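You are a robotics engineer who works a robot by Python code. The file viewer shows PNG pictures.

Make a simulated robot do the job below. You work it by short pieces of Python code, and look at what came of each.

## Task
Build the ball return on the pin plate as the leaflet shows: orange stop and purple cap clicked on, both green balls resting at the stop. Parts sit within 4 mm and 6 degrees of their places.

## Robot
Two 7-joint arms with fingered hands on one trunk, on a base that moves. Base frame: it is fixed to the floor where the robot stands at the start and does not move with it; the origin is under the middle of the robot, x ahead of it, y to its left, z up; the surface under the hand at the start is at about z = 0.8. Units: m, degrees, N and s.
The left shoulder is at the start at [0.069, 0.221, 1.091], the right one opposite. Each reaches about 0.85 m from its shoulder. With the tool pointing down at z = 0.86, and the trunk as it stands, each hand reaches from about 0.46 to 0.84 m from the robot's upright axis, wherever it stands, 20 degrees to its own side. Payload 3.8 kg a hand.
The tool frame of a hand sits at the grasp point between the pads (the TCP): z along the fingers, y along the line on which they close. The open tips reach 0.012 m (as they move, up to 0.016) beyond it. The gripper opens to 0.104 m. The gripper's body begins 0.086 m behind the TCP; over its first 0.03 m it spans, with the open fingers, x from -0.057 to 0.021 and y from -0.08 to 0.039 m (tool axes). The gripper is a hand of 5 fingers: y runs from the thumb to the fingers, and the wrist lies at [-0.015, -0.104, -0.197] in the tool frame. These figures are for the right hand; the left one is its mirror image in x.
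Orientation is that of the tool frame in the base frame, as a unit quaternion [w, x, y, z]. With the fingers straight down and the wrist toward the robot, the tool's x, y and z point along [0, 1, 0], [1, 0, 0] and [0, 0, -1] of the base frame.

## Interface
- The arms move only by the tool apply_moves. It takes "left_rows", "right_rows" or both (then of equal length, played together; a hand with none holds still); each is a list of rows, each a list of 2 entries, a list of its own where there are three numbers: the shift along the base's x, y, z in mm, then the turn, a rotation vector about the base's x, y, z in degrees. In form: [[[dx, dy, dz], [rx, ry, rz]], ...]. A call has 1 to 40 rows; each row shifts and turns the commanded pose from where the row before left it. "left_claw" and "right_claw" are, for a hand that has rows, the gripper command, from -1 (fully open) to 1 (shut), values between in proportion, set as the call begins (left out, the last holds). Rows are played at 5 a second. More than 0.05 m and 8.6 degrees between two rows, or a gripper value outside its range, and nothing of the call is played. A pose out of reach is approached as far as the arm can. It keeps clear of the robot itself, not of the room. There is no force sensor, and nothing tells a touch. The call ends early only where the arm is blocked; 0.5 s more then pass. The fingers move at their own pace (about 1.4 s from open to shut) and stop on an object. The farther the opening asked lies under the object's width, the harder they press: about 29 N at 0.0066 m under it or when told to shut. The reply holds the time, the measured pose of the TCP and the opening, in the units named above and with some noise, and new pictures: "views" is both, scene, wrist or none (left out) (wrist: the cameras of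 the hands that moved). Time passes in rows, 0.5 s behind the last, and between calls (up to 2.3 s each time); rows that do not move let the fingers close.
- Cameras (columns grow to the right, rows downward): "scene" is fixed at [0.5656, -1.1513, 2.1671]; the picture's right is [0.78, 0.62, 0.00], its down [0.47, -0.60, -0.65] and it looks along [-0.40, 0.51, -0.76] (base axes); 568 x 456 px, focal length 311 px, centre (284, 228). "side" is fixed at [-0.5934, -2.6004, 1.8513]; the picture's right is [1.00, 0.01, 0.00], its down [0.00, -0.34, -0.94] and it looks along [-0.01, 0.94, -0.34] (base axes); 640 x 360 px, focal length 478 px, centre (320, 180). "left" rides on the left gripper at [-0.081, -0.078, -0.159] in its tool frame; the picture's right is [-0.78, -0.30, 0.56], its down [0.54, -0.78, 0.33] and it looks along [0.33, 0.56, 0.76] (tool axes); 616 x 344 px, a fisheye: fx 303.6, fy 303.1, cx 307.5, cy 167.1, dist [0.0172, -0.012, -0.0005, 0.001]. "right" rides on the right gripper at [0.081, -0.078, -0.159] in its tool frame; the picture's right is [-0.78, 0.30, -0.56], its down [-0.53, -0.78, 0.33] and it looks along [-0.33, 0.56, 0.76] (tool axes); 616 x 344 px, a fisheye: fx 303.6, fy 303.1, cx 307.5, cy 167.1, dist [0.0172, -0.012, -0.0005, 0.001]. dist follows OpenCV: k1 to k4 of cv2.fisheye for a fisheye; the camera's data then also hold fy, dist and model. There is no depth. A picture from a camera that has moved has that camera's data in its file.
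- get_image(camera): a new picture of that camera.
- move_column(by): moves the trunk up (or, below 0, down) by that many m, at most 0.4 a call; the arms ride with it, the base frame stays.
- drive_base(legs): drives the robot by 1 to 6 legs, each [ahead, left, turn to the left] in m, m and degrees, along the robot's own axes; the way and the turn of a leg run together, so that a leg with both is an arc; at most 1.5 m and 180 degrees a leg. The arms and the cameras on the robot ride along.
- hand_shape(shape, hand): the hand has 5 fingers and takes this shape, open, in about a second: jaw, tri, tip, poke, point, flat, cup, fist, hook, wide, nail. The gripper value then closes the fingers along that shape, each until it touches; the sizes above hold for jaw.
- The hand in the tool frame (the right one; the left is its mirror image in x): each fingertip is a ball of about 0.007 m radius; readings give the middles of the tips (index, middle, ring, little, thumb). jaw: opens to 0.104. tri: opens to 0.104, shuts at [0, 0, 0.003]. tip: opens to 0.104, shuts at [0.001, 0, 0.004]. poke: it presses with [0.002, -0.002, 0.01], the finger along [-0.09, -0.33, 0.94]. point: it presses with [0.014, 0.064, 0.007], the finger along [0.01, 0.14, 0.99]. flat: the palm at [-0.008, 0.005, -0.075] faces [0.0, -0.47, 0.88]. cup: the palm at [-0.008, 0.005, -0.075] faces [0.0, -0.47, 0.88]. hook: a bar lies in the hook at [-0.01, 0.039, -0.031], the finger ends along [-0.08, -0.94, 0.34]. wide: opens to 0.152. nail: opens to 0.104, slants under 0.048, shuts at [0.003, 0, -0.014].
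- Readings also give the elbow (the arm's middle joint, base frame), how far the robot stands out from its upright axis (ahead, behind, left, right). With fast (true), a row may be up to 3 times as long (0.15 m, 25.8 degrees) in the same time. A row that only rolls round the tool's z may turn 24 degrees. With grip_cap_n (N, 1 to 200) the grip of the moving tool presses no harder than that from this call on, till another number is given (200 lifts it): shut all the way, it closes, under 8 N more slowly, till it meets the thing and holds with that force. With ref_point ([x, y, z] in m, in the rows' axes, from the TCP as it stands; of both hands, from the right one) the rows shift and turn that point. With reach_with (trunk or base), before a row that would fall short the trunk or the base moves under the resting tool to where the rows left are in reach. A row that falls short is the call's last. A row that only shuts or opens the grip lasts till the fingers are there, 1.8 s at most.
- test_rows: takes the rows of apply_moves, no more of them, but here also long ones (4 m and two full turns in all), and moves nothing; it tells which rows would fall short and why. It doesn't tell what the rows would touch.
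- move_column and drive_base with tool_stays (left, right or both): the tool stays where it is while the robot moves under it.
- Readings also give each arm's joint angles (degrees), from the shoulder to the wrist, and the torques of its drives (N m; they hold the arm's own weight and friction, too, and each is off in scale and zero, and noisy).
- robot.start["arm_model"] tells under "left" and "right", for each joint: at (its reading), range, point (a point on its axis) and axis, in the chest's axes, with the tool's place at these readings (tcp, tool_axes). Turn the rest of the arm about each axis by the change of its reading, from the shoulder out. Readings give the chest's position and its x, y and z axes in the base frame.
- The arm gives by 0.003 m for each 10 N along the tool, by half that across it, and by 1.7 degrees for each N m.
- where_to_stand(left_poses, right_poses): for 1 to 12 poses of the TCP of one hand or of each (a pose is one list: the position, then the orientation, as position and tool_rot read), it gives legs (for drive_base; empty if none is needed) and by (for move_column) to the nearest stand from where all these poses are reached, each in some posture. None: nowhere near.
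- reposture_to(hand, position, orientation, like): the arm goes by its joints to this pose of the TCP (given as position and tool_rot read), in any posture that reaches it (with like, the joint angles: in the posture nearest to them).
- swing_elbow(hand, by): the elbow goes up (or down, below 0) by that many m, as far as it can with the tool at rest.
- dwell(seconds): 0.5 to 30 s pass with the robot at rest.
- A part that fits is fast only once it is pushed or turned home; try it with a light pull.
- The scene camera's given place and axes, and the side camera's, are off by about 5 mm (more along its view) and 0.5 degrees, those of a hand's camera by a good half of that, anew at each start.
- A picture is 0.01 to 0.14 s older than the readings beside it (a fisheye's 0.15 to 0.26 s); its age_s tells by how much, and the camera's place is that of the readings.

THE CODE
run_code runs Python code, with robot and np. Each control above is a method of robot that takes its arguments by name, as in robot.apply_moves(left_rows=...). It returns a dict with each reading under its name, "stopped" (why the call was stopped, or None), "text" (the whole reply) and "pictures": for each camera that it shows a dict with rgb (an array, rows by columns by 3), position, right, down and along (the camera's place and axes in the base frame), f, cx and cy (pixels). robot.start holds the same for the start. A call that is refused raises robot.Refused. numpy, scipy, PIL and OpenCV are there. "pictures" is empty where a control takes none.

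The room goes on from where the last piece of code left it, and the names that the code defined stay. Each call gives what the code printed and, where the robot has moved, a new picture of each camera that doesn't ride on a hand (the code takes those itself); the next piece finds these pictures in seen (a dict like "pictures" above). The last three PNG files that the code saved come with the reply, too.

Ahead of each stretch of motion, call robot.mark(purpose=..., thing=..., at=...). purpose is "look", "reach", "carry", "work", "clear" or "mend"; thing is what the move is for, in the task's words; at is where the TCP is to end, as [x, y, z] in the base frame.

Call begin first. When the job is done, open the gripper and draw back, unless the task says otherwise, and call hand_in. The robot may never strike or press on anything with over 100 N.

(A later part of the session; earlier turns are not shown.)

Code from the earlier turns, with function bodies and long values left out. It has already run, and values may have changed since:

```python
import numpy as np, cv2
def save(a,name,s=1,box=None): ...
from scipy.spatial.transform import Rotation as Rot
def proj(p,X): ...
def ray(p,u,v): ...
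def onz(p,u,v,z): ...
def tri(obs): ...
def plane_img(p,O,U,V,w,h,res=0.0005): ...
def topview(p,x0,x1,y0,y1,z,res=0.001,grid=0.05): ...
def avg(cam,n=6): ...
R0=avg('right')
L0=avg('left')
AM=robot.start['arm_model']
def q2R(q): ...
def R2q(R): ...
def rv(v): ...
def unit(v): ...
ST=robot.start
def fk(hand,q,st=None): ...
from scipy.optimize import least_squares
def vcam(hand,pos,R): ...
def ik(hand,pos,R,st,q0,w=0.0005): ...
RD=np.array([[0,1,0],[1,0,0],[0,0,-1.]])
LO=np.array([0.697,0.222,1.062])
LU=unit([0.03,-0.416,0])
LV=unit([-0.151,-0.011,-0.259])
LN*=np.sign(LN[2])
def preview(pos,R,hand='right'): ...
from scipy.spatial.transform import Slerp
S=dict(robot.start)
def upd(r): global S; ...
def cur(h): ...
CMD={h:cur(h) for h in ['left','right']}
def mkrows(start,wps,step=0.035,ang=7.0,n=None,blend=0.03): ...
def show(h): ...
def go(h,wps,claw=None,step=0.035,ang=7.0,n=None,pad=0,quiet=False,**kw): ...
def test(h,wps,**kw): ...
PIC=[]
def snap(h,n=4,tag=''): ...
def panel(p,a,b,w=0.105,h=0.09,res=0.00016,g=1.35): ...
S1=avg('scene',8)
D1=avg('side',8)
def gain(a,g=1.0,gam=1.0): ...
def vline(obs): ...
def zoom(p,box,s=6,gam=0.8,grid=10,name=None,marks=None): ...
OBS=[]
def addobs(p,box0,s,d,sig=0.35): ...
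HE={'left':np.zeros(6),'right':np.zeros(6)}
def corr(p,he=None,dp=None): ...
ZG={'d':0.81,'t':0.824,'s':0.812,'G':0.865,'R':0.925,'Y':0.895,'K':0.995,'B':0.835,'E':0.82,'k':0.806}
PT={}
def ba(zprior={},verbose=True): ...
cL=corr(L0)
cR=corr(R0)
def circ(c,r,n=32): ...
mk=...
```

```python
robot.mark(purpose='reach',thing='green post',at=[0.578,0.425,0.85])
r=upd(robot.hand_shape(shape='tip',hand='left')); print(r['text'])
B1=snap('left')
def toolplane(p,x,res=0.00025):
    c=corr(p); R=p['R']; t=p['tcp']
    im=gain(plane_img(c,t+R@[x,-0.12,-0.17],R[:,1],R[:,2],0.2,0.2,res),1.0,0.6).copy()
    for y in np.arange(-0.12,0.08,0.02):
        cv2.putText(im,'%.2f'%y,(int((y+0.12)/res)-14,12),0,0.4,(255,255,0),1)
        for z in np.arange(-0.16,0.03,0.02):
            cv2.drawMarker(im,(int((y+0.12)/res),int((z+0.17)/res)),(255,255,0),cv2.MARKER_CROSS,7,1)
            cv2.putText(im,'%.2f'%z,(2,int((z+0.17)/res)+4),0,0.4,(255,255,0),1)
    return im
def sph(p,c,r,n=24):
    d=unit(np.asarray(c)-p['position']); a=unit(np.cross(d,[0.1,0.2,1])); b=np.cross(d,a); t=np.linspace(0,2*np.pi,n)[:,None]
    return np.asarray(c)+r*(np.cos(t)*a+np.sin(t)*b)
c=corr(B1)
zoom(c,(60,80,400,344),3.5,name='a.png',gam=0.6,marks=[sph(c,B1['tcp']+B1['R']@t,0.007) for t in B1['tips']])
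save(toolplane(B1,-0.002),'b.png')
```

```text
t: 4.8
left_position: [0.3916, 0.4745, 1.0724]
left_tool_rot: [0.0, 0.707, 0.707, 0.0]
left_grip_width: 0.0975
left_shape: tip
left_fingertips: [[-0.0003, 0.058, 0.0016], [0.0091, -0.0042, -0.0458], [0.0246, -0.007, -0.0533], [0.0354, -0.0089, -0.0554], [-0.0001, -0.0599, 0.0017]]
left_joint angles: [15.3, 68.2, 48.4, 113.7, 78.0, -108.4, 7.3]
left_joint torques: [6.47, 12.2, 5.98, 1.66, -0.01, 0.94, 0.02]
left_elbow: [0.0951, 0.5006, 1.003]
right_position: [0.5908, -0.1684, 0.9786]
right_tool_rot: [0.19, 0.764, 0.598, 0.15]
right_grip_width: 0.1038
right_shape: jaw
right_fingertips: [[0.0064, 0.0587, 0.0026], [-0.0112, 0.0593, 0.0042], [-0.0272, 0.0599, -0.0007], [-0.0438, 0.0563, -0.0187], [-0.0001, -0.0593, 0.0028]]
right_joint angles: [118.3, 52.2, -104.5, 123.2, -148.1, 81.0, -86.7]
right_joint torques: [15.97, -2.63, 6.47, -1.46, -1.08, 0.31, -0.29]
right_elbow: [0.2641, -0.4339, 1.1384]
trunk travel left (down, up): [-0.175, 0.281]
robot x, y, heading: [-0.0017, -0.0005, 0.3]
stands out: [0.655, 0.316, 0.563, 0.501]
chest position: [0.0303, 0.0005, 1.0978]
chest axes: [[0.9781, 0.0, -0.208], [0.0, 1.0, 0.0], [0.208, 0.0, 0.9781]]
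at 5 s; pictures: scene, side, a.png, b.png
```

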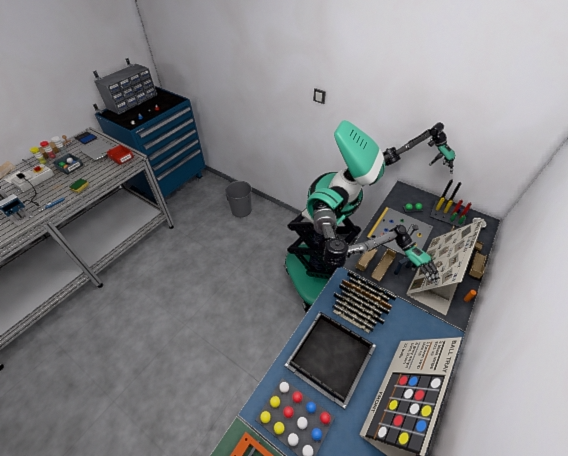

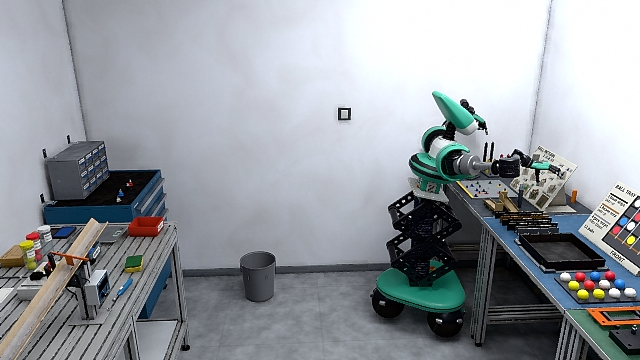

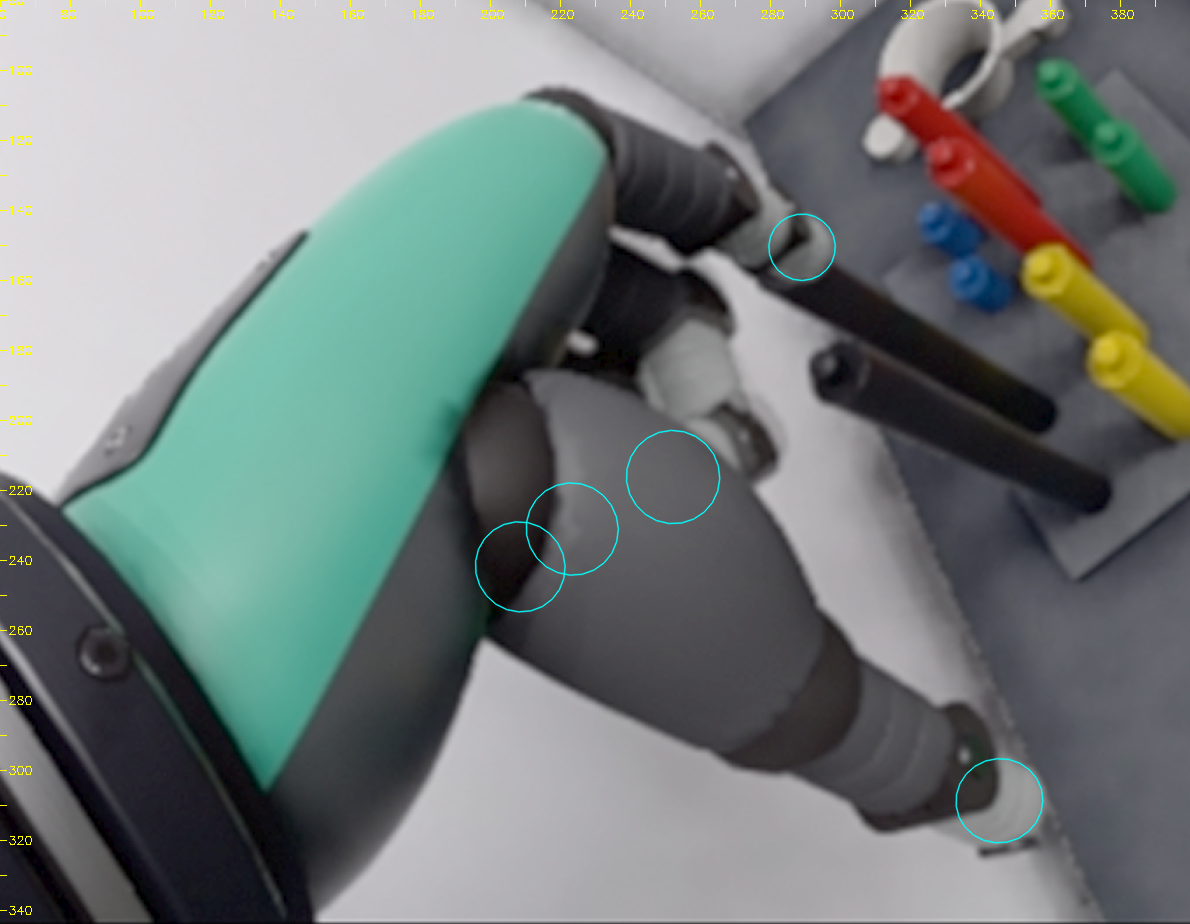

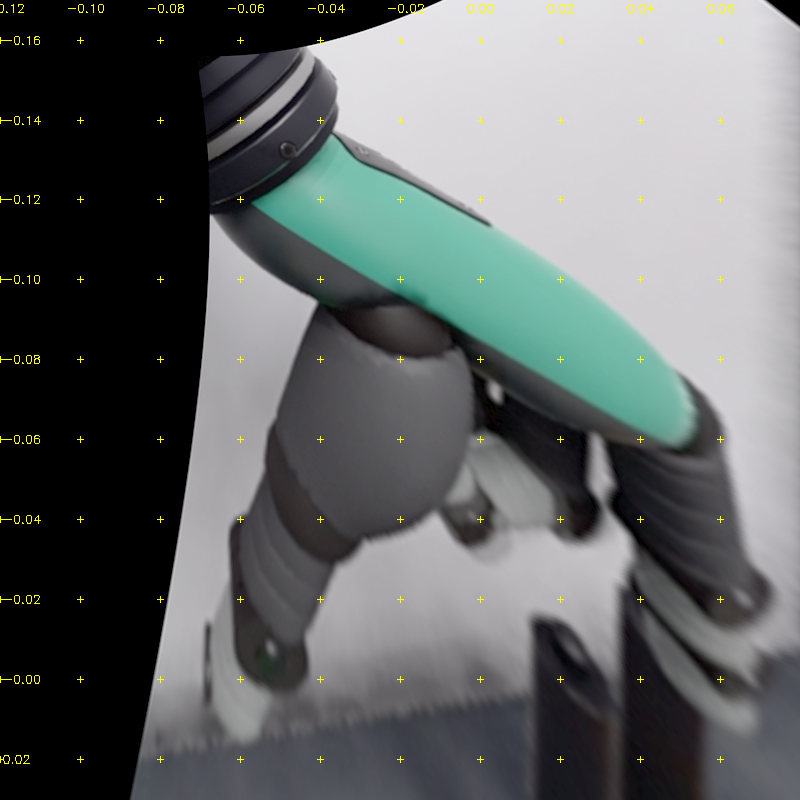

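```python
def chain(pts,rs,d=0.008):
    out=[]
    for i in range(len(pts)-1):
        a,b=np.array(pts[i],float),np.array(pts[i+1],float); n=max(1,int(np.linalg.norm(b-a)/d))
        for t in np.arange(n)/n: out.append([*(a+(b-a)*t),rs[i]+(rs[i+1]-rs[i])*t])
    out.append([*pts[-1],rs[-1]]); return out
from functools import lru_cache
@lru_cache(None)
def handmodel(hand,shape,w):
    h=w/2+0.007; s=(0.059-h)/0.041   # 0 open, 1 at 22 mm
    L=lambda a,b:np.array(a)+(np.array(b)-np.array(a))*s
    o=[]
    def finger(xm,xt,dz=0,tz=0.004):
        return chain([(xm,0.025,-0.075+dz),L(((xm+xt)/2,0.053,-0.036+dz),((xm+xt)/2,0.042,-0.032+dz)),L((xt,0.059,-0.014+tz),(xt,0.029,-0.012+tz)),(xt,h,tz)],[0.011,0.0095,0.008,0.007])
    def curled(xm,xt,dz): return chain([(xm,0.025,-0.076+dz),(xm,0.034,-0.032+dz),(xt,0.008,-0.030+dz),(xt,-0.005,-0.046+dz)],[0.011,0.0095,0.008,0.007])
    o+=finger(0.013,0.001 if shape=='tip' else 0.006)
    o+=curled(-0.008,-0.009,0) if shape=='tip' else finger(-0.008,-0.011)
    o+=curled(-0.028,-0.025,-0.006) if shape!='jaw' else finger(-0.028,-0.028,-0.002,0.0)
    o+=curled(-0.047,-0.037,-0.011) if shape!='jaw' else finger(-0.047,-0.043,-0.008,-0.015)
    o+=chain([(0,-0.024,-0.09),L((0,-0.028,-0.062),(0,-0.02,-0.062)),L((0,-0.043,-0.04),(0,-0.025,-0.038)),L((0,-0.054,-0.018),(0,-0.024,-0.016)),(0,-h,0.003)],[0.016,0.020,0.013,0.009,0.007])
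    for x0,x1 in [(0.0,0.011),(-0.015,-0.01),(-0.02,-0.028),(-0.03,-0.046)]:
        o+=chain([(x0,-0.05,-0.12),((x0+2*x1)/3,-0.012,-0.102),(x1,0.024,-0.078)],[0.018,0.016,0.012],0.012)
    wr=np.array([-0.015,-0.104,-0.197]); ax=np.array([0,0.6,0.8])
    o+=chain([wr+ax*0.062,wr+ax*0.045,wr],[0.040,0.040,0.036],0.012)
    for a in np.arange(0,360,30):
        e=np.cos(np.radians(a))*np.array([1,0,0])+np.sin(np.radians(a))*np.array([0,0.8,-0.6]); o.append([*(wr+ax*0.076+e*0.028),0.010])
    cam=np.array([0.081,-0.078,-0.159]); al=np.array([-0.333,0.556,0.761])
    o+=chain([cam-al*0.008,cam-al*0.02,wr+ax*0.04],[0.022,0.022,0.012],0.012)
    o=np.array(o)
    if hand=='left': o[:,0]*=-1
    return o
TH=np.radians(4.3); BX=np.array([np.cos(TH),np.sin(TH),0]); BY=np.array([-np.sin(TH),np.cos(TH),0]); BZ=np.array([0,0,1.]); RB=np.array([BX,BY,BZ]).T
CORNER=np.array([0.820,0.636,0.8])
def sd_box(X,c,R,hs):
    q=np.abs((X-c)@R)-hs; return np.linalg.norm(np.maximum(q,0),axis=-1)+np.minimum(q.max(-1),0)
def sd_cyl(X,xy,z0,z1,r):
    q=np.stack([np.linalg.norm(X[...,:2]-xy,axis=-1)-r,np.abs(X[...,2]-(z0+z1)/2)-(z1-z0)/2],-1); return np.linalg.norm(np.maximum(q,0),axis=-1)+np.minimum(q.max(-1),0)
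def Box(c,R,hs): return lambda X:sd_box(X,np.array(c),R,np.array(hs))
def Cyl(xy,z0,z1,r): return lambda X:sd_cyl(X,np.array(xy[:2]),z0,z1,r)
def Post(xy,z0,zs): return lambda X:np.minimum(sd_cyl(X,np.array(xy[:2]),z0,zs,0.010),sd_cyl(X,np.array(xy[:2]),zs,zs+0.011,0.0045))
RL=np.array([LU,LV,LN]).T
ENV={'wallL':lambda X:-(X-CORNER)@BY,'wallB':lambda X:-(X-CORNER)@BX,
 'bench':Box(CORNER-BX*0.335-BY*1.5-BZ*0.02,RB,[0.315,1.5,0.02]),
 'leaflet':Box(LO+0.21*LU+0.15*LV-0.002*LN,RL,[0.212,0.153,0.003]),
 'leafbase':Box([0.66,0.015,0.802],RB,[0.098,0.21,0.002]),
 'support':Box([0.712,0.017,0.9],RB@rv([0,-17,0]),[0.003,0.125,0.103]),
 'sign':Box([0.745,-0.63,0.933],RL,[0.2,0.153,0.003]),'signsup':Box([0.79,-0.63,0.88],RB,[0.05,0.2,0.08]),
 'strips':Box([0.42,-0.39,0.815],RB,[0.13,0.15,0.018]),
 'plate':Box([0.375,0.154,0.804],RB,[0.146,0.146,0.005]),
 'rack':Box([0.544,0.473,0.803],rv([0,0,9.1]),[0.096,0.081,0.003]),
 'funnel':Cyl([0.703,0.474],0.8,0.85,0.036),'funarm':Box([0.70,0.474,0.815],RB,[0.011,0.068,0.015]),
 'cap':Cyl([0.722,0.374],0.8,0.826,0.011),
 'ball1':Cyl([0.377,0.395],0.8,0.845,0.02),'ball2':Cyl([0.332,0.352],0.8,0.845,0.02),
 'rampA':Box([0.70,0.305,0.825],RB,[0.088,0.026,0.028]),'rampB':Box([0.80,0.165,0.825],RB,[0.028,0.088,0.028]),
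 'rampC':Box([0.405,-0.125,0.825],RB,[0.026,0.09,0.028]),'rampD':Box([0.313,-0.135,0.825],RB,[0.026,0.09,0.028]),
 'bridge':Box([0.495,-0.088,0.86],rv([0,0,20]),[0.012,0.053,0.06]),'stop':Cyl([0.818,-0.049],0.8,0.872,0.0125)}
RK={'g1':(PT['g1G'].copy(),0.858),'g2':(PT['g2G'].copy(),0.858),'r1':(np.array([0.5685,0.4775]),0.918),'r2':(PT['r2R'].copy(),0.918),'y1':(np.array([0.4765,0.4625]),0.888),'y2':(np.array([0.5225,0.470]),0.888),'k1':(np.array([0.469,0.515]),0.987),'k2':(np.array([0.515,0.522]),0.987),'b1':(np.array([0.582,0.518]),0.828),'b2':(np.array([0.6195,0.520]),0.828)}
for k,(xy,zs) in RK.items(): ENV[k]=Post(xy,0.806,zs)
def clear(sp,skip=(),detail=False,env=None):
    env=env or ENV
    d={k:(f(sp[...,:3])-sp[...,3]).min() for k,f in env.items() if k not in skip}
    if detail: return {k:round(v*1000,1) for k,v in sorted(d.items(),key=lambda kv:kv[1])[:detail]}
    return min(d.values())
def hs(hand,shape,w,pos,R):
    m=handmodel(hand,shape,round(w,3)); return np.c_[m[:,:3]@R.T+pos,m[:,3]]
def ori(yaw=0,pitch=0,roll=0): return rv([0,0,yaw])@rv([0,-pitch,0])@rv([roll,0,0])@RD
near=['wallL','rack','funnel','funarm','g1','g2','r1','r2','y1','y2','k1','k2','b1','b2','bench']
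def search(hand,tgt,z,w,skip,yaws=range(-180,180,15),pitches=(-24,-12,0,12),rolls=range(-60,61,10),top=5,keys=near,xy=None,shape='tip'):
    env={k:ENV[k] for k in keys if k not in skip and k!=tgt}; res=[]
    xy=RK[tgt][0] if xy is None else xy
    for y in yaws:
        for p_ in pitches:
            for r_ in rolls:
                R=ori(y,p_,r_); pos=np.array([*xy,z])-R@[0,0,0.004]
                res.append((clear(hs(hand,shape,w,pos,R),env=env),y,p_,r_,pos,R))
    res.sort(key=lambda a:-a[0])
    for a in res[:top]: print(' ',hand,tgt,'yaw/pitch/roll',a[1:4],clear(hs(hand,shape,w,a[4],a[5]),env=env,detail=3))
    return res
import time; t0=time.time()
for skip in [['g1','g2'],['g1','g2','k2'],['g1','g2','k1','k2']]:
    print(skip)
    for tg in ['b1','b2']:
        for h in ['left','right']: search(h,tg,0.822,0.028,skip,top=2)
print(time.time()-t0)
```

```text
['g1', 'g2']
  left b1 yaw/pitch/roll (105, -12, 10) {'rack': np.float64(4.5), 'r2': np.float64(4.9), 'bench': np.float64(10.5)}
  left b1 yaw/pitch/roll (120, -12, 20) {'rack': np.float64(4.3), 'r2': np.float64(4.4), 'k2': np.float64(9.8)}
  right b1 yaw/pitch/roll (135, -12, 30) {'rack': np.float64(5.1), 'wallL': np.float64(5.4), 'b2': np.float64(5.7)}
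  right b1 yaw/pitch/roll (135, -12, 20) {'rack': np.float64(5.0), 'r2': np.float64(6.8), 'b2': np.float64(9.0)}
  left b2 yaw/pitch/roll (135, 0, 30) {'rack': np.float64(8.5), 'b1': np.float64(12.1), 'r2': np.float64(12.2)}
  left b2 yaw/pitch/roll (135, 0, 40) {'rack': np.float64(8.4), 'b1': np.float64(12.0), 'r2': np.float64(12.4)}
  right b2 yaw/pitch/roll (135, 0, 30) {'rack': np.float64(9.5), 'b1': np.float64(10.4), 'r2': np.float64(12.2)}
  right b2 yaw/pitch/roll (135, 0, 20) {'rack': np.float64(9.3), 'b1': np.float64(10.3), 'r2': np.float64(12.1)}
['g1', 'g2', 'k2']
  left b1 yaw/pitch/roll (45, -12, 0) {'rack': np.float64(4.6), 'r1': np.float64(5.5), 'b2': np.float64(6.6)}
  left b1 yaw/pitch/roll (105, -12, 0) {'rack': np.float64(4.6), 'r1': np.float64(7.0), 'r2': np.float64(9.5)}
  right b1 yaw/pitch/roll (135, -12, 30) {'rack': np.float64(5.1), 'wallL': np.float64(5.4), 'b2': np.float64(5.7)}
  right b1 yaw/pitch/roll (135, -12, 20) {'rack': np.float64(5.0), 'r2': np.float64(6.8), 'b2': np.float64(9.0)}
  left b2 yaw/pitch/roll (135, 0, 30) {'rack': np.float64(8.5), 'b1': np.float64(12.1), 'r2': np.float64(12.2)}
  left b2 yaw/pitch/roll (135, 0, 40) {'rack': np.float64(8.4), 'b1': np.float64(12.0), 'r2': np.float64(12.4)}
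  right b2 yaw/pitch/roll (135, 0, 30) {'rack': np.float64(9.5), 'b1': np.float64(10.4), 'r2': np.float64(12.2)}
  right b2 yaw/pitch/roll (135, 0, 20) {'rack': np.float64(9.3), 'b1': np.float64(10.3), 'r2': np.float64(12.1)}
['g1', 'g2', 'k1', 'k2']
  left b1 yaw/pitch/roll (45, 0, -20) {'b2': np.float64(8.1), 'r1': np.float64(8.9), 'rack': np.float64(9.3)}
  left b1 yaw/pitch/roll (45, 0, -30) {'wallL': np.float64(7.2), 'b2': np.float64(8.2), 'r1': np.float64(9.1)}
  right b1 yaw/pitch/roll (45, 0, -30) {'rack': np.float64(8.5), 'r1': np.float64(9.1), 'b2': np.float64(9.9)}
  right b1 yaw/pitch/roll (45, 0, -20) {'r1': np.float64(7.7), 'rack': np.float64(8.7), 'b2': np.float64(9.9)}
  left b2 yaw/pitch/roll (135, 0, 30) {'rack': np.float64(8.5), 'b1': np.float64(12.1), 'r2': np.float64(12.2)}
  left b2 yaw/pitch/roll (135, 0, 40) {'rack': np.float64(8.4), 'b1': np.float64(12.0), 'r2': np.float64(12.4)}
  right b2 yaw/pitch/roll (135, 0, 30) {'rack': np.float64(9.5), 'b1': np.float64(10.4), 'r2': np.float64(12.2)}
  right b2 yaw/pitch/roll (135, 0, 20) {'rack': np.float64(9.3), 'b1': np.float64(10.3), 'r2': np.float64(12.1)}
21.803770065307617
at 5 s; pictures: none, as the robot has not moved
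```

```python
near2=[k for k in near if k not in('rack','bench')]
for skip,tg in [(['r1'],'b1'),(['r1','b1'],'b2'),(['r1'],'b2'),(['r2'],'b2'),(['r2','b2'],'b1'),(['k2','b2'],'b1'),(['k2','b1'],'b2'),(['b1'],'b2'),(['b2'],'b1'),([],'b2'),([],'b1')]:
    print(skip)
    search('left',tg,0.823,0.028,['g1','g2']+skip,yaws=range(-60,121,10),pitches=(-12,-6,0,6),rolls=range(-40,41,8),top=3,keys=near2)
```

```text
['r1']
  left b1 yaw/pitch/roll (60, -12, 8) {'r2': np.float64(5.9), 'b2': np.float64(13.4), 'k2': np.float64(16.3)}
  left b1 yaw/pitch/roll (100, -12, 8) {'r2': np.float64(5.8), 'k2': np.float64(12.7), 'b2': np.float64(23.1)}
  left b1 yaw/pitch/roll (110, -12, 8) {'r2': np.float64(5.4), 'k2': np.float64(7.3), 'b2': np.float64(19.8)}
['r1', 'b1']
  left b2 yaw/pitch/roll (10, -12, -8) {'r2': np.float64(13.3), 'k2': np.float64(14.2), 'funarm': np.float64(16.4)}
  left b2 yaw/pitch/roll (0, -12, -8) {'funnel': np.float64(10.2), 'r2': np.float64(14.5), 'funarm': np.float64(16.5)}
  left b2 yaw/pitch/roll (20, -12, -16) {'k2': np.float64(8.5), 'wallL': np.float64(11.2), 'r2': np.float64(14.8)}
['r1']
  left b2 yaw/pitch/roll (120, -12, 40) {'r2': np.float64(7.1), 'b1': np.float64(17.4), 'funnel': np.float64(19.0)}
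  left b2 yaw/pitch/roll (120, -12, 32) {'r2': np.float64(7.0), 'b1': np.float64(17.5), 'funnel': np.float64(22.4)}
  left b2 yaw/pitch/roll (120, -6, 40) {'r2': np.float64(7.0), 'funnel': np.float64(15.0), 'b1': np.float64(17.5)}
['r2']
  left b2 yaw/pitch/roll (90, 0, 16) {'b1': np.float64(25.3), 'funnel': np.float64(27.3), 'r1': np.float64(29.0)}
  left b2 yaw/pitch/roll (90, -6, 16) {'b1': np.float64(25.2), 'funnel': np.float64(29.9), 'r1': np.float64(34.9)}
  left b2 yaw/pitch/roll (90, -12, 24) {'b1': np.float64(25.1), 'funnel': np.float64(26.1), 'r1': np.float64(39.0)}
['r2', 'b2']
  left b1 yaw/pitch/roll (120, -12, 40) {'r1': np.float64(16.5), 'wallL': np.float64(29.7), 'k2': np.float64(31.7)}
  left b1 yaw/pitch/roll (120, -6, 40) {'r1': np.float64(16.4), 'k2': np.float64(30.9), 'wallL': np.float64(34.6)}
  left b1 yaw/pitch/roll (120, -12, 32) {'r1': np.float64(16.4), 'k2': np.float64(22.7), 'wallL': np.float64(31.8)}
['k2', 'b2']
  left b1 yaw/pitch/roll (10, -12, -8) {'r2': np.float64(18.2), 'r1': np.float64(18.7), 'k1': np.float64(23.5)}
  left b1 yaw/pitch/roll (20, -12, -8) {'k1': np.float64(15.8), 'r1': np.float64(17.0), 'wallL': np.float64(20.5)}
  left b1 yaw/pitch/roll (0, -12, -8) {'r2': np.float64(11.7), 'wallL': np.float64(16.6), 'r1': np.float64(20.2)}
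['k2', 'b1']
  left b2 yaw/pitch/roll (0, 0, -8) {'wallL': np.float64(14.1), 'r2': np.float64(16.3), 'funnel': np.float64(16.5)}
  left b2 yaw/pitch/roll (10, 0, -8) {'r2': np.float64(14.0), 'k1': np.float64(14.5), 'funnel': np.float64(22.0)}
  left b2 yaw/pitch/roll (10, -12, -8) {'r2': np.float64(13.3), 'funarm': np.float64(16.4), 'funnel': np.float64(17.5)}
['b1']
  left b2 yaw/pitch/roll (10, -12, -8) {'r2': np.float64(13.3), 'k2': np.float64(14.2), 'funarm': np.float64(16.4)}
  left b2 yaw/pitch/roll (0, -12, -8) {'funnel': np.float64(10.2), 'r2': np.float64(14.5), 'funarm': np.float64(16.5)}
  left b2 yaw/pitch/roll (20, -12, -16) {'k2': np.float64(8.5), 'wallL': np.float64(11.2), 'r2': np.float64(14.8)}
['b2']
  left b1 yaw/pitch/roll (100, -12, 8) {'r2': np.float64(5.8), 'r1': np.float64(9.2), 'k2': np.float64(12.7)}
  left b1 yaw/pitch/roll (110, -12, 8) {'r2': np.float64(5.4), 'k2': np.float64(7.3), 'r1': np.float64(11.2)}
  left b1 yaw/pitch/roll (90, -12, 8) {'r2': np.float64(5.3), 'r1': np.float64(6.1), 'k2': np.float64(16.1)}
[]
  left b2 yaw/pitch/roll (120, -12, 40) {'r2': np.float64(7.1), 'b1': np.float64(17.4), 'funnel': np.float64(19.0)}
  left b2 yaw/pitch/roll (120, -12, 32) {'r2': np.float64(7.0), 'b1': np.float64(17.5), 'funnel': np.float64(22.4)}
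  left b2 yaw/pitch/roll (120, -6, 40) {'r2': np.float64(7.0), 'funnel': np.float64(15.0), 'b1': np.float64(17.5)}
[]
  left b1 yaw/pitch/roll (100, -12, 8) {'r2': np.float64(5.8), 'r1': np.float64(9.2), 'k2': np.float64(12.7)}
  left b1 yaw/pitch/roll (110, -12, 8) {'r2': np.float64(5.4), 'k2': np.float64(7.3), 'r1': np.float64(11.2)}
  left b1 yaw/pitch/roll (90, -12, 8) {'r2': np.float64(5.3), 'r1': np.float64(6.1), 'k2': np.float64(16.1)}
at 5 s; pictures: none, as the robot has not moved
```

```python
def rod(a,t):
    c,s=np.cos(t),np.sin(t); x,y,z=a; C=1-c
    return np.array([[c+x*x*C,x*y*C-z*s,x*z*C+y*s],[y*x*C+z*s,c+y*y*C,y*z*C-x*s],[z*x*C-y*s,z*y*C+x*s,c+z*z*C]])
MM={h:dict(ax=[unit(a) for a in AM[h]['axis']],pt=np.array(AM[h]['point']),at=np.array(AM[h]['at']),rng=np.array(AM[h]['range']),tcp=np.array(AM[h]['tcp']),TR=Rot.from_matrix(np.array(AM[h]['tool_axes']).T).as_matrix()) for h in AM}
def ffk(h,q,ch):
    m=MM[h]; R=ch[1].copy(); t=ch[0].copy(); P=np.empty((7,3)); A=np.empty((7,3)); dq=np.radians(q-m['at'])
    for i in range(7):
        p=R@m['pt'][i]+t; P[i]=p; A[i]=R@m['ax'][i]; R=R@rod(m['ax'][i],dq[i]); t=p-R@m['pt'][i]
    return R@m['tcp']+t,R@m['TR'],P,A
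def chest(st=None):
    st=st or S; return np.array(st['chest position']),Rot.from_matrix(np.array(st['chest axes']).T).as_matrix()
def stance(x,y,hd,dz=0,pitch=11.9):
    Rz=rv([0,0,hd]); return np.array([x,y,0])+Rz@[0.032*pitch/11.9,0,1.099+dz],Rz@rv([0,pitch,0])
def logR(R):
    v=np.array([R[2,1]-R[1,2],R[0,2]-R[2,0],R[1,0]-R[0,1]])/2; s=np.linalg.norm(v); c=(np.trace(R)-1)/2
    return v*(np.arctan2(s,c)/s) if s>1e-9 else v
def fik(h,pos,R,ch,q0,it=60,center=0.0):
    m=MM[h]; q=np.array(q0,float); lo,hi=m['rng'][:,0]+1,m['rng'][:,1]-1; mid=(lo+hi)/2; half=(hi-lo)/2
    for k in range(it):
        p,r,P,A=ffk(h,q,ch); e=np.r_[pos-p,0.3*logR(R@r.T)]
        if np.abs(e).max()<2e-4 and (center==0 or k>25): return q,True
        J=np.vstack([np.cross(A,p-P).T,0.3*A.T]); free=np.ones(7)
        for _ in range(2):
            Jf=J*free; Ji=Jf.T@np.linalg.inv(Jf@Jf.T+1e-4*np.eye(6)); d=Ji@e
            if center and k<it-15: d=d+(np.diag(free)-Ji@Jf)@(-center*((q-mid)/half)**5)
            bad=((q>=hi-1e-6)&(d>0))|((q<=lo+1e-6)&(d<0))
            if not bad.any(): break
            free=free*~bad
        d=np.degrees(d); d*=min(1,20/max(np.abs(d).max(),1e-9)); q=np.clip(q+d,lo,hi)
    return q,np.abs(e).max()<1e-3
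def margin(h,q): r=MM[h]['rng']; return np.minimum(q-r[:,0],r[:,1]-q).min()
def armsph(h,q,ch):
    p,r,P,A=ffk(h,np.array(q,float),ch); sh,el,wr=P[1],P[3],P[5]; f0=P[4]
    return np.array(chain([sh,P[2],(P[2]+el)/2,el],[0.06,0.055,0.03,0.035],0.03)+chain([el-A[3]*0.025,el+A[3]*0.025],[0.062,0.062],0.025)+chain([el,f0,(f0+wr)/2,wr],[0.04,0.036,0.027,0.027],0.02)+chain([wr-A[5]*0.022,wr+A[5]*0.022],[0.032,0.032],0.02))
rng_=np.random.default_rng(0)
def sols(h,pos,R,ch,n=12,center=0.3):
    out=[]; r=MM[h]['rng']
    for i in range(n):
        q,ok=fik(h,pos,R,ch,np.array(S[h+'_joint angles']) if i==0 else rng_.uniform(r[:,0],r[:,1]),center=center)
        if ok and not any(np.abs(q-o).max()<10 for o in out): out.append(q)
    return out
near3=near2+['cap','rampA','leaflet']
search('left','g1',0.85,0.03,[],yaws=range(-90,91,15),pitches=(0,),rolls=range(0,41,10),top=8,keys=near3)
search('left','g2',0.85,0.03,['g1'],yaws=range(-90,91,15),pitches=(0,),rolls=range(0,41,10),top=8,keys=near3)
poses={'g1':([0.578,0.425,0.85],ori(0,0,20)),'gF':([0.428,0.243,0.855],ori(0,0,20)),'gN':([0.347,0.237,0.855],ori(0,0,20)),'b1':([0.582,0.518,0.826],ori(100,-12,8)),'b2':([0.62,0.52,0.826],ori(10,-12,-8)),'bL':([0.30,0.194,0.83],ori(-30,-12,8)),'bR':([0.306,0.114,0.83],ori(-30,-12,-8))}
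for stn in [(0,0,0,0.12),(0,0,-15,0.12),(0,0.05,-25,0.12),(0,0.05,-25,0.2)]:
    ch=stance(*stn); print(stn)
    for k,(p,R) in poses.items():
        ss=sols('left',np.array(p),R,ch,6); print('  ',k,[(np.round(q).astype(int).tolist(),int(margin('left',q))) for q in ss])
```

```text
left g1 yaw/pitch/roll (-45, 0, 40) {'r1': np.float64(21.3), 'g2': np.float64(21.3), 'y2': np.float64(25.1)}
  left g1 yaw/pitch/roll (-45, 0, 30) {'r1': np.float64(21.2), 'g2': np.float64(21.4), 'y2': np.float64(23.5)}
  left g1 yaw/pitch/roll (-45, 0, 20) {'r1': np.float64(21.0), 'g2': np.float64(21.5), 'y2': np.float64(21.9)}
  left g1 yaw/pitch/roll (-60, 0, 40) {'y2': np.float64(17.1), 'r1': np.float64(17.1), 'k1': np.float64(21.8)}
  left g1 yaw/pitch/roll (-30, 0, 20) {'g2': np.float64(15.9), 'r1': np.float64(23.1), 'y2': np.float64(27.9)}
  left g1 yaw/pitch/roll (-30, 0, 30) {'g2': np.float64(15.8), 'r1': np.float64(26.4), 'y2': np.float64(29.6)}
  left g1 yaw/pitch/roll (-30, 0, 40) {'g2': np.float64(15.7), 'r1': np.float64(26.5), 'y2': np.float64(31.0)}
  left g1 yaw/pitch/roll (-30, 0, 10) {'g2': np.float64(14.7), 'r1': np.float64(16.1), 'r2': np.float64(22.7)}
  left g2 yaw/pitch/roll (-15, 0, 40) {'r2': np.float64(32.1), 'funnel': np.float64(33.2), 'r1': np.float64(35.0)}
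  left g2 yaw/pitch/roll (-15, 0, 30) {'r2': np.float64(31.1), 'funnel': np.float64(33.3), 'r1': np.float64(34.9)}
  left g2 yaw/pitch/roll (0, 0, 40) {'funnel': np.float64(26.8), 'r2': np.float64(37.6), 'r1': np.float64(39.2)}
  left g2 yaw/pitch/roll (-30, 0, 40) {'r2': np.float64(26.3), 'r1': np.float64(30.5), 'funnel': np.float64(38.4)}
  left g2 yaw/pitch/roll (-30, 0, 30) {'r2': np.float64(26.2), 'r1': np.float64(29.2), 'funnel': np.float64(38.5)}
  left g2 yaw/pitch/roll (0, 0, 30) {'funnel': np.float64(26.1), 'r2': np.float64(28.0), 'r1': np.float64(39.0)}
  left g2 yaw/pitch/roll (-30, 0, 20) {'r2': np.float64(22.6), 'r1': np.float64(27.4), 'funnel': np.float64(38.6)}
  left g2 yaw/pitch/roll (-15, 0, 20) {'r2': np.float64(21.5), 'funnel': np.float64(32.3), 'r1': np.float64(33.2)}
(0, 0, 0, 0.12)
   g1 [([29, 53, -22, 95, 25, -63, 17], 48), ([110, -22, 129, 95, -41, -35, -117], 1), ([-51, 129, 20, 95, 40, -32, 75], 15)]
   gF [([12, 47, -29, 133, 1, -88, 39], 11), ([70, 67, -91, 133, -162, 83, -109], 1), ([99, 63, -122, 133, -157, 79, -98], 6)]
   gN []
   b1 [([68, 35, -36, 35, 23, -91, 86], 24), ([85, 42, -91, 35, 68, -81, 95], 32)]
   b2 [([61, 42, -22, 36, 57, -62, -13], 33)]
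   bL []
   bR [([2, 48, -29, 140, 31, -75, 26], 3), ([39, 67, -67, 140, 36, -61, 48], 3), ([59, 69, -87, 140, 36, -57, 54], 3)]
(0, 0, -15, 0.12)
   g1 [([-4, 42, 23, 105, 22, -66, 5], 39), ([89, 94, -107, 105, 34, -44, 51], 39), ([-9, 105, -20, 105, -147, 36, -110], 16)]
   gF [([-22, 30, 5, 142, -6, -83, 27], 1), ([-13, -20, 15, 142, 160, 72, 161], 1), ([66, 89, -95, 142, 14, -79, 81], 1)]
   gN []
   b1 [([38, 57, -13, 57, 32, -95, 90], 19), ([78, 11, 89, 57, -91, -70, 48], 34), ([85, 72, -99, 57, -104, 78, -77], 37), ([63, 14, 67, 57, -65, -83, 51], 32), ([77, 72, -88, 57, 71, -80, 102], 35)]
   b2 [([26, 54, 14, 53, 57, -67, -11], 48), ([89, 26, 111, 53, 117, 64, 117], 35), ([94, 28, 118, 53, -70, -61, -65], 29), ([-59, 124, -11, 53, 27, 32, 130], 6)]
   bL []
   bR []
(0, 0.05, -25, 0.12)
   g1 [([-12, 28, 37, 114, 16, -70, 1], 30)]
   gF []
   gN []
   b1 [([7, 56, 18, 73, 31, -101, 95], 13), ([42, 20, 58, 73, -42, -97, 54], 17), ([7, 84, -18, 73, -110, 82, -69], 33), ([-35, 109, -6, 73, -79, 61, -68], 30), ([-45, 129, -23, 73, -44, 45, -78], 17), ([71, 88, -88, 73, -104, 77, -68], 37)]
   b2 [([2, 48, 41, 70, 52, -71, -5], 43), ([-41, 121, -34, 70, -134, -27, -66], 25), ([12, 40, 48, 70, -141, 78, 168], 4), ([87, 26, 110, 70, -54, -70, -70], 36)]
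   bL []
   bR []
(0, 0.05, -25, 0.2)
   g1 [([-10, 23, 33, 104, 10, -58, 0], 40), ([63, 95, -99, 104, 16, -41, 81], 40), ([-15, 31, 28, 104, 13, -57, 10], 40)]
   gF [([-29, 16, 4, 134, -22, -71, 32], 9), ([0, 78, -42, 134, 0, -83, 90], 9)]
   gN [([-45, 14, -2, 141, -34, -67, 42], 2), ([-15, 73, -41, 142, -14, -91, 93], 2), ([-36, 58, -18, 141, 158, 86, -102], 2)]
   b1 [([19, 39, 27, 60, 5, -93, 83], 21), ([56, 14, 81, 60, -66, -75, 52], 37)]
   b2 [([11, 42, 39, 57, 46, -64, -15], 51), ([84, 34, 127, 57, 119, 56, 107], 19)]
   bL [([-50, 11, 4, 142, 1, -55, 1], 2), ([163, 97, 138, 142, -9, -61, 80], 1)]
   bR [([-38, 19, -2, 138, 13, -60, 13], 5), ([166, 108, 143, 138, 5, -52, 73], 3), ([26, 79, -78, 138, 2, -51, 87], 5)]
at 5 s; pictures: none, as the robot has not moved
```

```python
def track(h,wps,ch,q0,center=0.3,n=6):
    """follow waypoints from q0; returns list of q, ok"""
    qs=[]; q=np.array(q0,float); p,R,_,_=ffk(h,q,ch); okall=True
    for w in wps:
        sl=Slerp([0,1],Rot.from_matrix([R,w[1]]))
        for t in np.arange(1,n+1)/n:
            q,ok=fik(h,p+(np.array(w[0])-p)*t,sl(t).as_matrix(),ch,q,it=45 if t==1 else 12,center=center if t==1 else 0)
        okall&=ok; qs.append((q,ok)); p,R=np.array(w[0]),w[1]
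    return qs
def best(h,p,R,ch,seeds):
    b=None
    for s_ in seeds:
        q,ok=fik(h,np.array(p),R,ch,s_,center=0.3,it=50)
        if ok and q[5]<10 and (b is None or margin(h,q)>margin(h,b)): b=q
    return b
seeds=[[20,50,-20,100,20,-65,15],[0,70,-30,130,10,-80,80],[-20,30,20,120,40,-60,-40]]
for stn in [(0,0,-12,0.17),(0,-0.04,-15,0.17),(-0.03,0.0,-20,0.17),(0,0,-10,0.22)]:
    ch=stance(*stn,pitch=9); print(stn)
    for k in ['g1','b1','b2']:
        q=best('left',*poses[k],ch,seeds); print('  ',k,None if q is None else q.round())
    for k,(pi_,ro) in {'gF':(0,20),'gN':(0,20),'bL':(-12,0),'bR':(-12,0)}.items():
        o=[]
        for y in (-90,-60,-30,0,30,60,90):
            q=best('left',poses[k][0],ori(y,pi_,ro),ch,seeds); o.append(None if q is None else int(margin('left',q)))
        print('  ',k,o)
```

```text
(0, 0, -12, 0.17)
   g1 [  9.  76. -26.  96.  28. -46.  44.]
   b1 [ 53.  22.  45.  41. -43. -83.  66.]
   b2 [ 40.  44.  14.  36.  44. -62. -21.]
   gF [26, 16, 10, 11, 19, 11, 8]
   gN [14, 5, None, 1, 7, 11, 6]
   bL [11, 7, 3, 1, 1, 3, 8]
   bR [11, 7, 4, 3, 5, 10, 6]
(0, -0.04, -15, 0.17)
   g1 [ -7.  87. -20.  93.  31. -35.  53.]
   b1 [ 54.  33.  43.  30. -38. -79.  66.]
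   b2 None
   gF [29, 18, 11, 10, 16, 14, 7]
   gN [17, 8, 1, None, 4, 13, 5]
   bL [12, 8, 3, 1, None, 1, 5]
   bR [9, 5, 2, None, 1, 5, 8]
(-0.03, 0.0, -20, 0.17)
   g1 [ -8.  89. -21.  93.  30. -37.  60.]
   b1 [ 52.  33.  48.  33. -40. -81.  68.]
   b2 [ 42.  51.  18.  23.  47. -59. -27.]
   gF [28, 17, 11, 12, 19, 12, 8]
   gN [16, 7, 1, 1, 7, 11, 6]
   bL [12, 8, 3, 1, 1, 3, 7]
   bR [11, 7, 3, 3, 5, 8, 5]
(0, 0, -10, 0.22)
   g1 [ 16.  65. -32.  87.  22. -44.  40.]
   b1 None
   b2 None
   gF [34, 24, 19, 20, 28, 15, 9]
   gN [22, 14, 10, 11, 16, 15, 7]
   bL [20, 16, 12, 10, 11, 13, 16]
   bR [20, 16, 13, 13, 15, 19, 11]
at 5 s; pictures: none, as the robot has not moved
```

```python
def ony(p,u,v,y):
    d=ray(p,u,v); return p['position']+d*(y-p['position'][1])/d[1]
for y in (-0.08,-0.12):
  print(y,[ony(D1,340+u/4,80+v/4,y).round(3) for u,v in [(488,578),(210,578),(472,728),(203,728),(436,487),(300,465),(490,400)]])
print([ony(D1,340+u/4,80+v/4,0.1).round(3) for u,v in [(192,515),(185,660)]])
print('base',[onz(D1,340+u/4,80+v/4,0.2).round(3) for u,v in [(502,875),(490,905),(420,930),(330,915),(170,860),(146,810),(190,760),(360,722),(400,730)]])
print('base scene',[onz(S1,u,v,0.2).round(3) for u,v in [(286,262),(287,275),(300,298),(308,303)]])
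zoom(D1,(360,160,490,345),6,name='a.png',gam=0.6); zoom(S1,(275,180,385,320),8,name='b.png',gam=0.6)
```

```text
-0.08 [array([ 0.195, -0.08 ,  0.664]), array([-0.206, -0.08 ,  0.662]), array([ 0.196, -0.08 ,  0.419]), array([-0.204, -0.08 ,  0.416]), array([ 0.107, -0.08 ,  0.806]), array([-0.088, -0.08 ,  0.839]), array([ 0.17 , -0.08 ,  0.938])]
-0.12 [array([ 0.182, -0.12 ,  0.683]), array([-0.212, -0.12 ,  0.681]), array([ 0.183, -0.12 ,  0.441]), array([-0.21 , -0.12 ,  0.438]), array([ 0.096, -0.12 ,  0.823]), array([-0.096, -0.12 ,  0.855]), array([ 0.158, -0.12 ,  0.953])]
[array([-0.211,  0.1  ,  0.683]), array([-0.21 ,  0.1  ,  0.435])]
base [array([ 0.248, -0.135,  0.2  ]), array([ 0.21 , -0.212,  0.2  ]), array([ 0.093, -0.274,  0.2  ]), array([-0.029, -0.239,  0.2  ]), array([-0.246, -0.102,  0.2  ]), array([-0.268,  0.038,  0.2  ]), array([-0.18 ,  0.192,  0.2  ]), array([0.128, 0.323, 0.2  ]), array([0.191, 0.296, 0.2  ])]
base scene [array([-0.252, -0.097,  0.2  ]), array([-0.175, -0.183,  0.2  ]), array([ 0.011, -0.273,  0.2  ]), array([ 0.077, -0.27 ,  0.2  ])]
at 5 s; pictures: a.png, b.png
```

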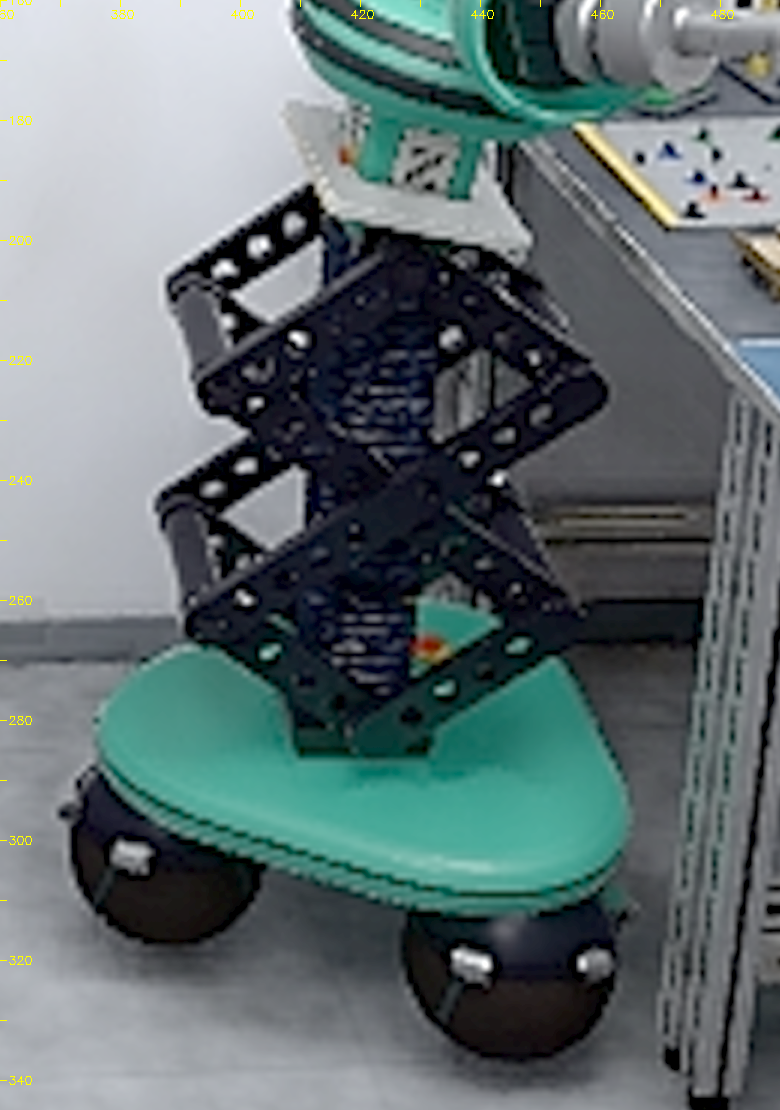

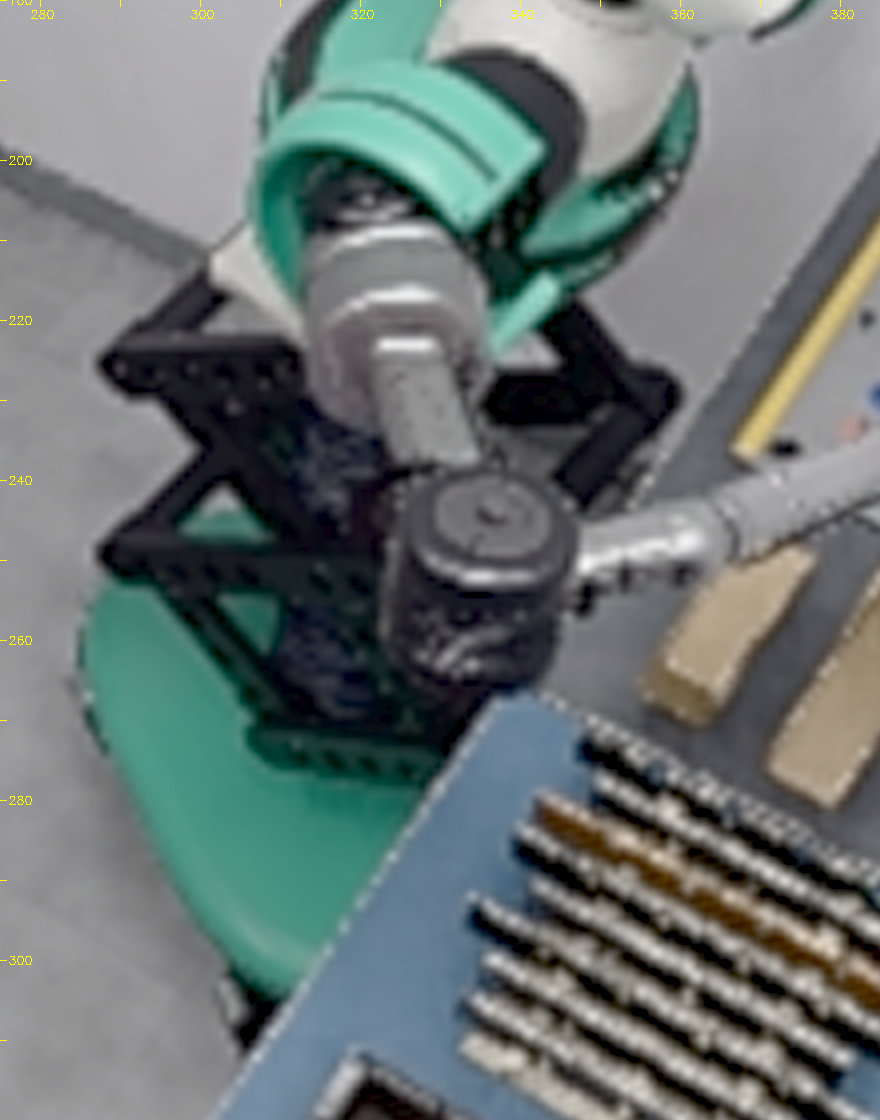

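```python
def resync():
    for h in ['left','right']: CMD[h]=cur(h)
def brief():
    print({k:S[k] for k in ['t','stopped','robot x, y, heading','chest position','chest axes','stands out','trunk travel left (down, up)']})
    for h in ['left','right']: print(h,S[h+'_position'],S[h+'_tool_rot'],S[h+'_joint angles'],S[h+'_elbow'],S[h+'_grip_width'])
robot.mark(purpose='reach',thing='green post',at=[0.578,0.425,0.85])
upd(robot.move_column(by=0.21)); brief()
snap('left'); snap('right')
upd(robot.drive_base(legs=[[0.01,0.02,-15]])); brief(); resync()
C1=snap('left'); C2=snap('right')
save(np.vstack([np.hstack([PIC[-4]['rgb'],PIC[-3]['rgb']]),np.hstack([C1['rgb'],C2['rgb']])]),'a.png')
```

```text
{'t': 8.6, 'stopped': None, 'robot x, y, heading': [-0.0017, -0.0005, 0.3], 'chest position': [-0.0246, 0.0001, 1.315], 'chest axes': [[0.9999, 0.0, -0.0151], [0.0, 1.0, -0.0001], [0.0151, 0.0001, 0.9999]], 'stands out': [0.656, 0.316, 0.559, 0.482], 'trunk travel left (down, up)': [-0.385, 0.071]}
left [0.3918, 0.4754, 1.2818] [0.001, 0.708, 0.706, -0.001] [21.2, 66.4, 27.3, 107.3, 70.6, -104.8, 5.8] [0.0732, 0.4923, 1.2269] 0.0975
right [0.5928, -0.169, 1.1878] [0.194, 0.763, 0.598, 0.148] [92.5, 47.7, -92.2, 110.7, -154.3, 77.5, -94.6] [0.2316, -0.4164, 1.3174] 0.1038
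{'t': 13.9, 'stopped': "stopped in leg 1: the robot was blocked (the scanner: something stands in the base's way); the commanded pose is now the measured one", 'robot x, y, heading': [0.0093, 0.0108, -10.3], 'chest position': [-0.0168, 0.0174, 1.316], 'chest axes': [[0.9837, -0.1792, -0.0147], [0.1792, 0.9838, -0.0001], [0.0145, -0.0026, 0.9999]], 'stands out': [0.656, 0.336, 0.559, 0.482], 'trunk travel left (down, up)': [-0.385, 0.071]}
left [0.478, 0.4111, 1.2822] [0.001, 0.768, 0.641, -0.001] [21.4, 66.5, 27.2, 107.2, 70.8, -104.8, 5.8] [0.1739, 0.4891, 1.2255] 0.0975
right [0.56, -0.2586, 1.1901] [0.202, 0.814, 0.528, 0.131] [92.6, 47.7, -92.0, 110.6, -153.6, 77.5, -94.8] [0.1604, -0.4371, 1.3222] 0.1038
at 15 s; pictures: scene, side, a.png
```

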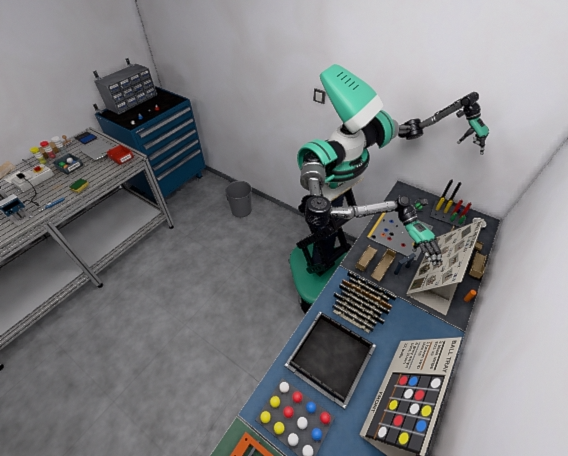

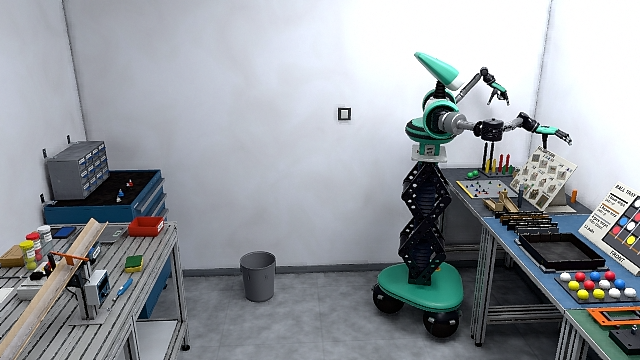

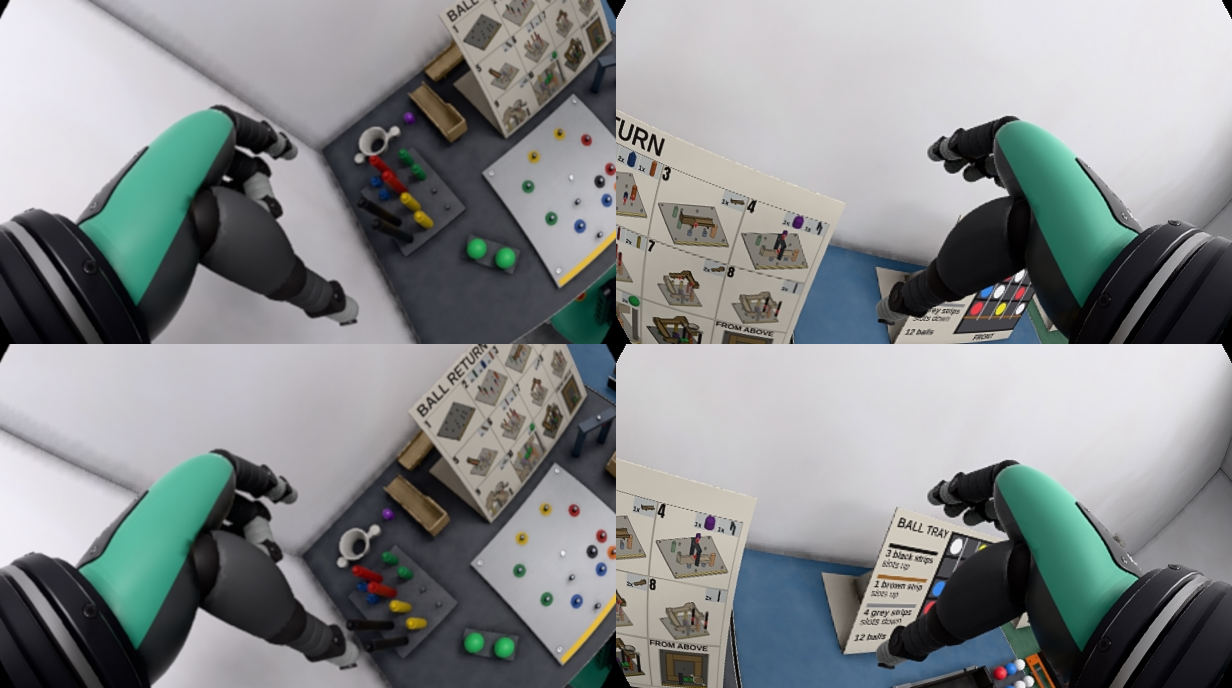

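```python
D2=avg('side',8); S2=avg('scene',8)
zoom(D2,(360,170,640,360),4.5,name='a.png',gam=0.45)
zoom(S2,(275,150,420,330),6,name='b.png',gam=0.55)
zoom(C1,(430,150,616,344),5,name='c.png',gam=0.55)
```

```text
at 19 s; pictures: a.png, b.png, c.png
```

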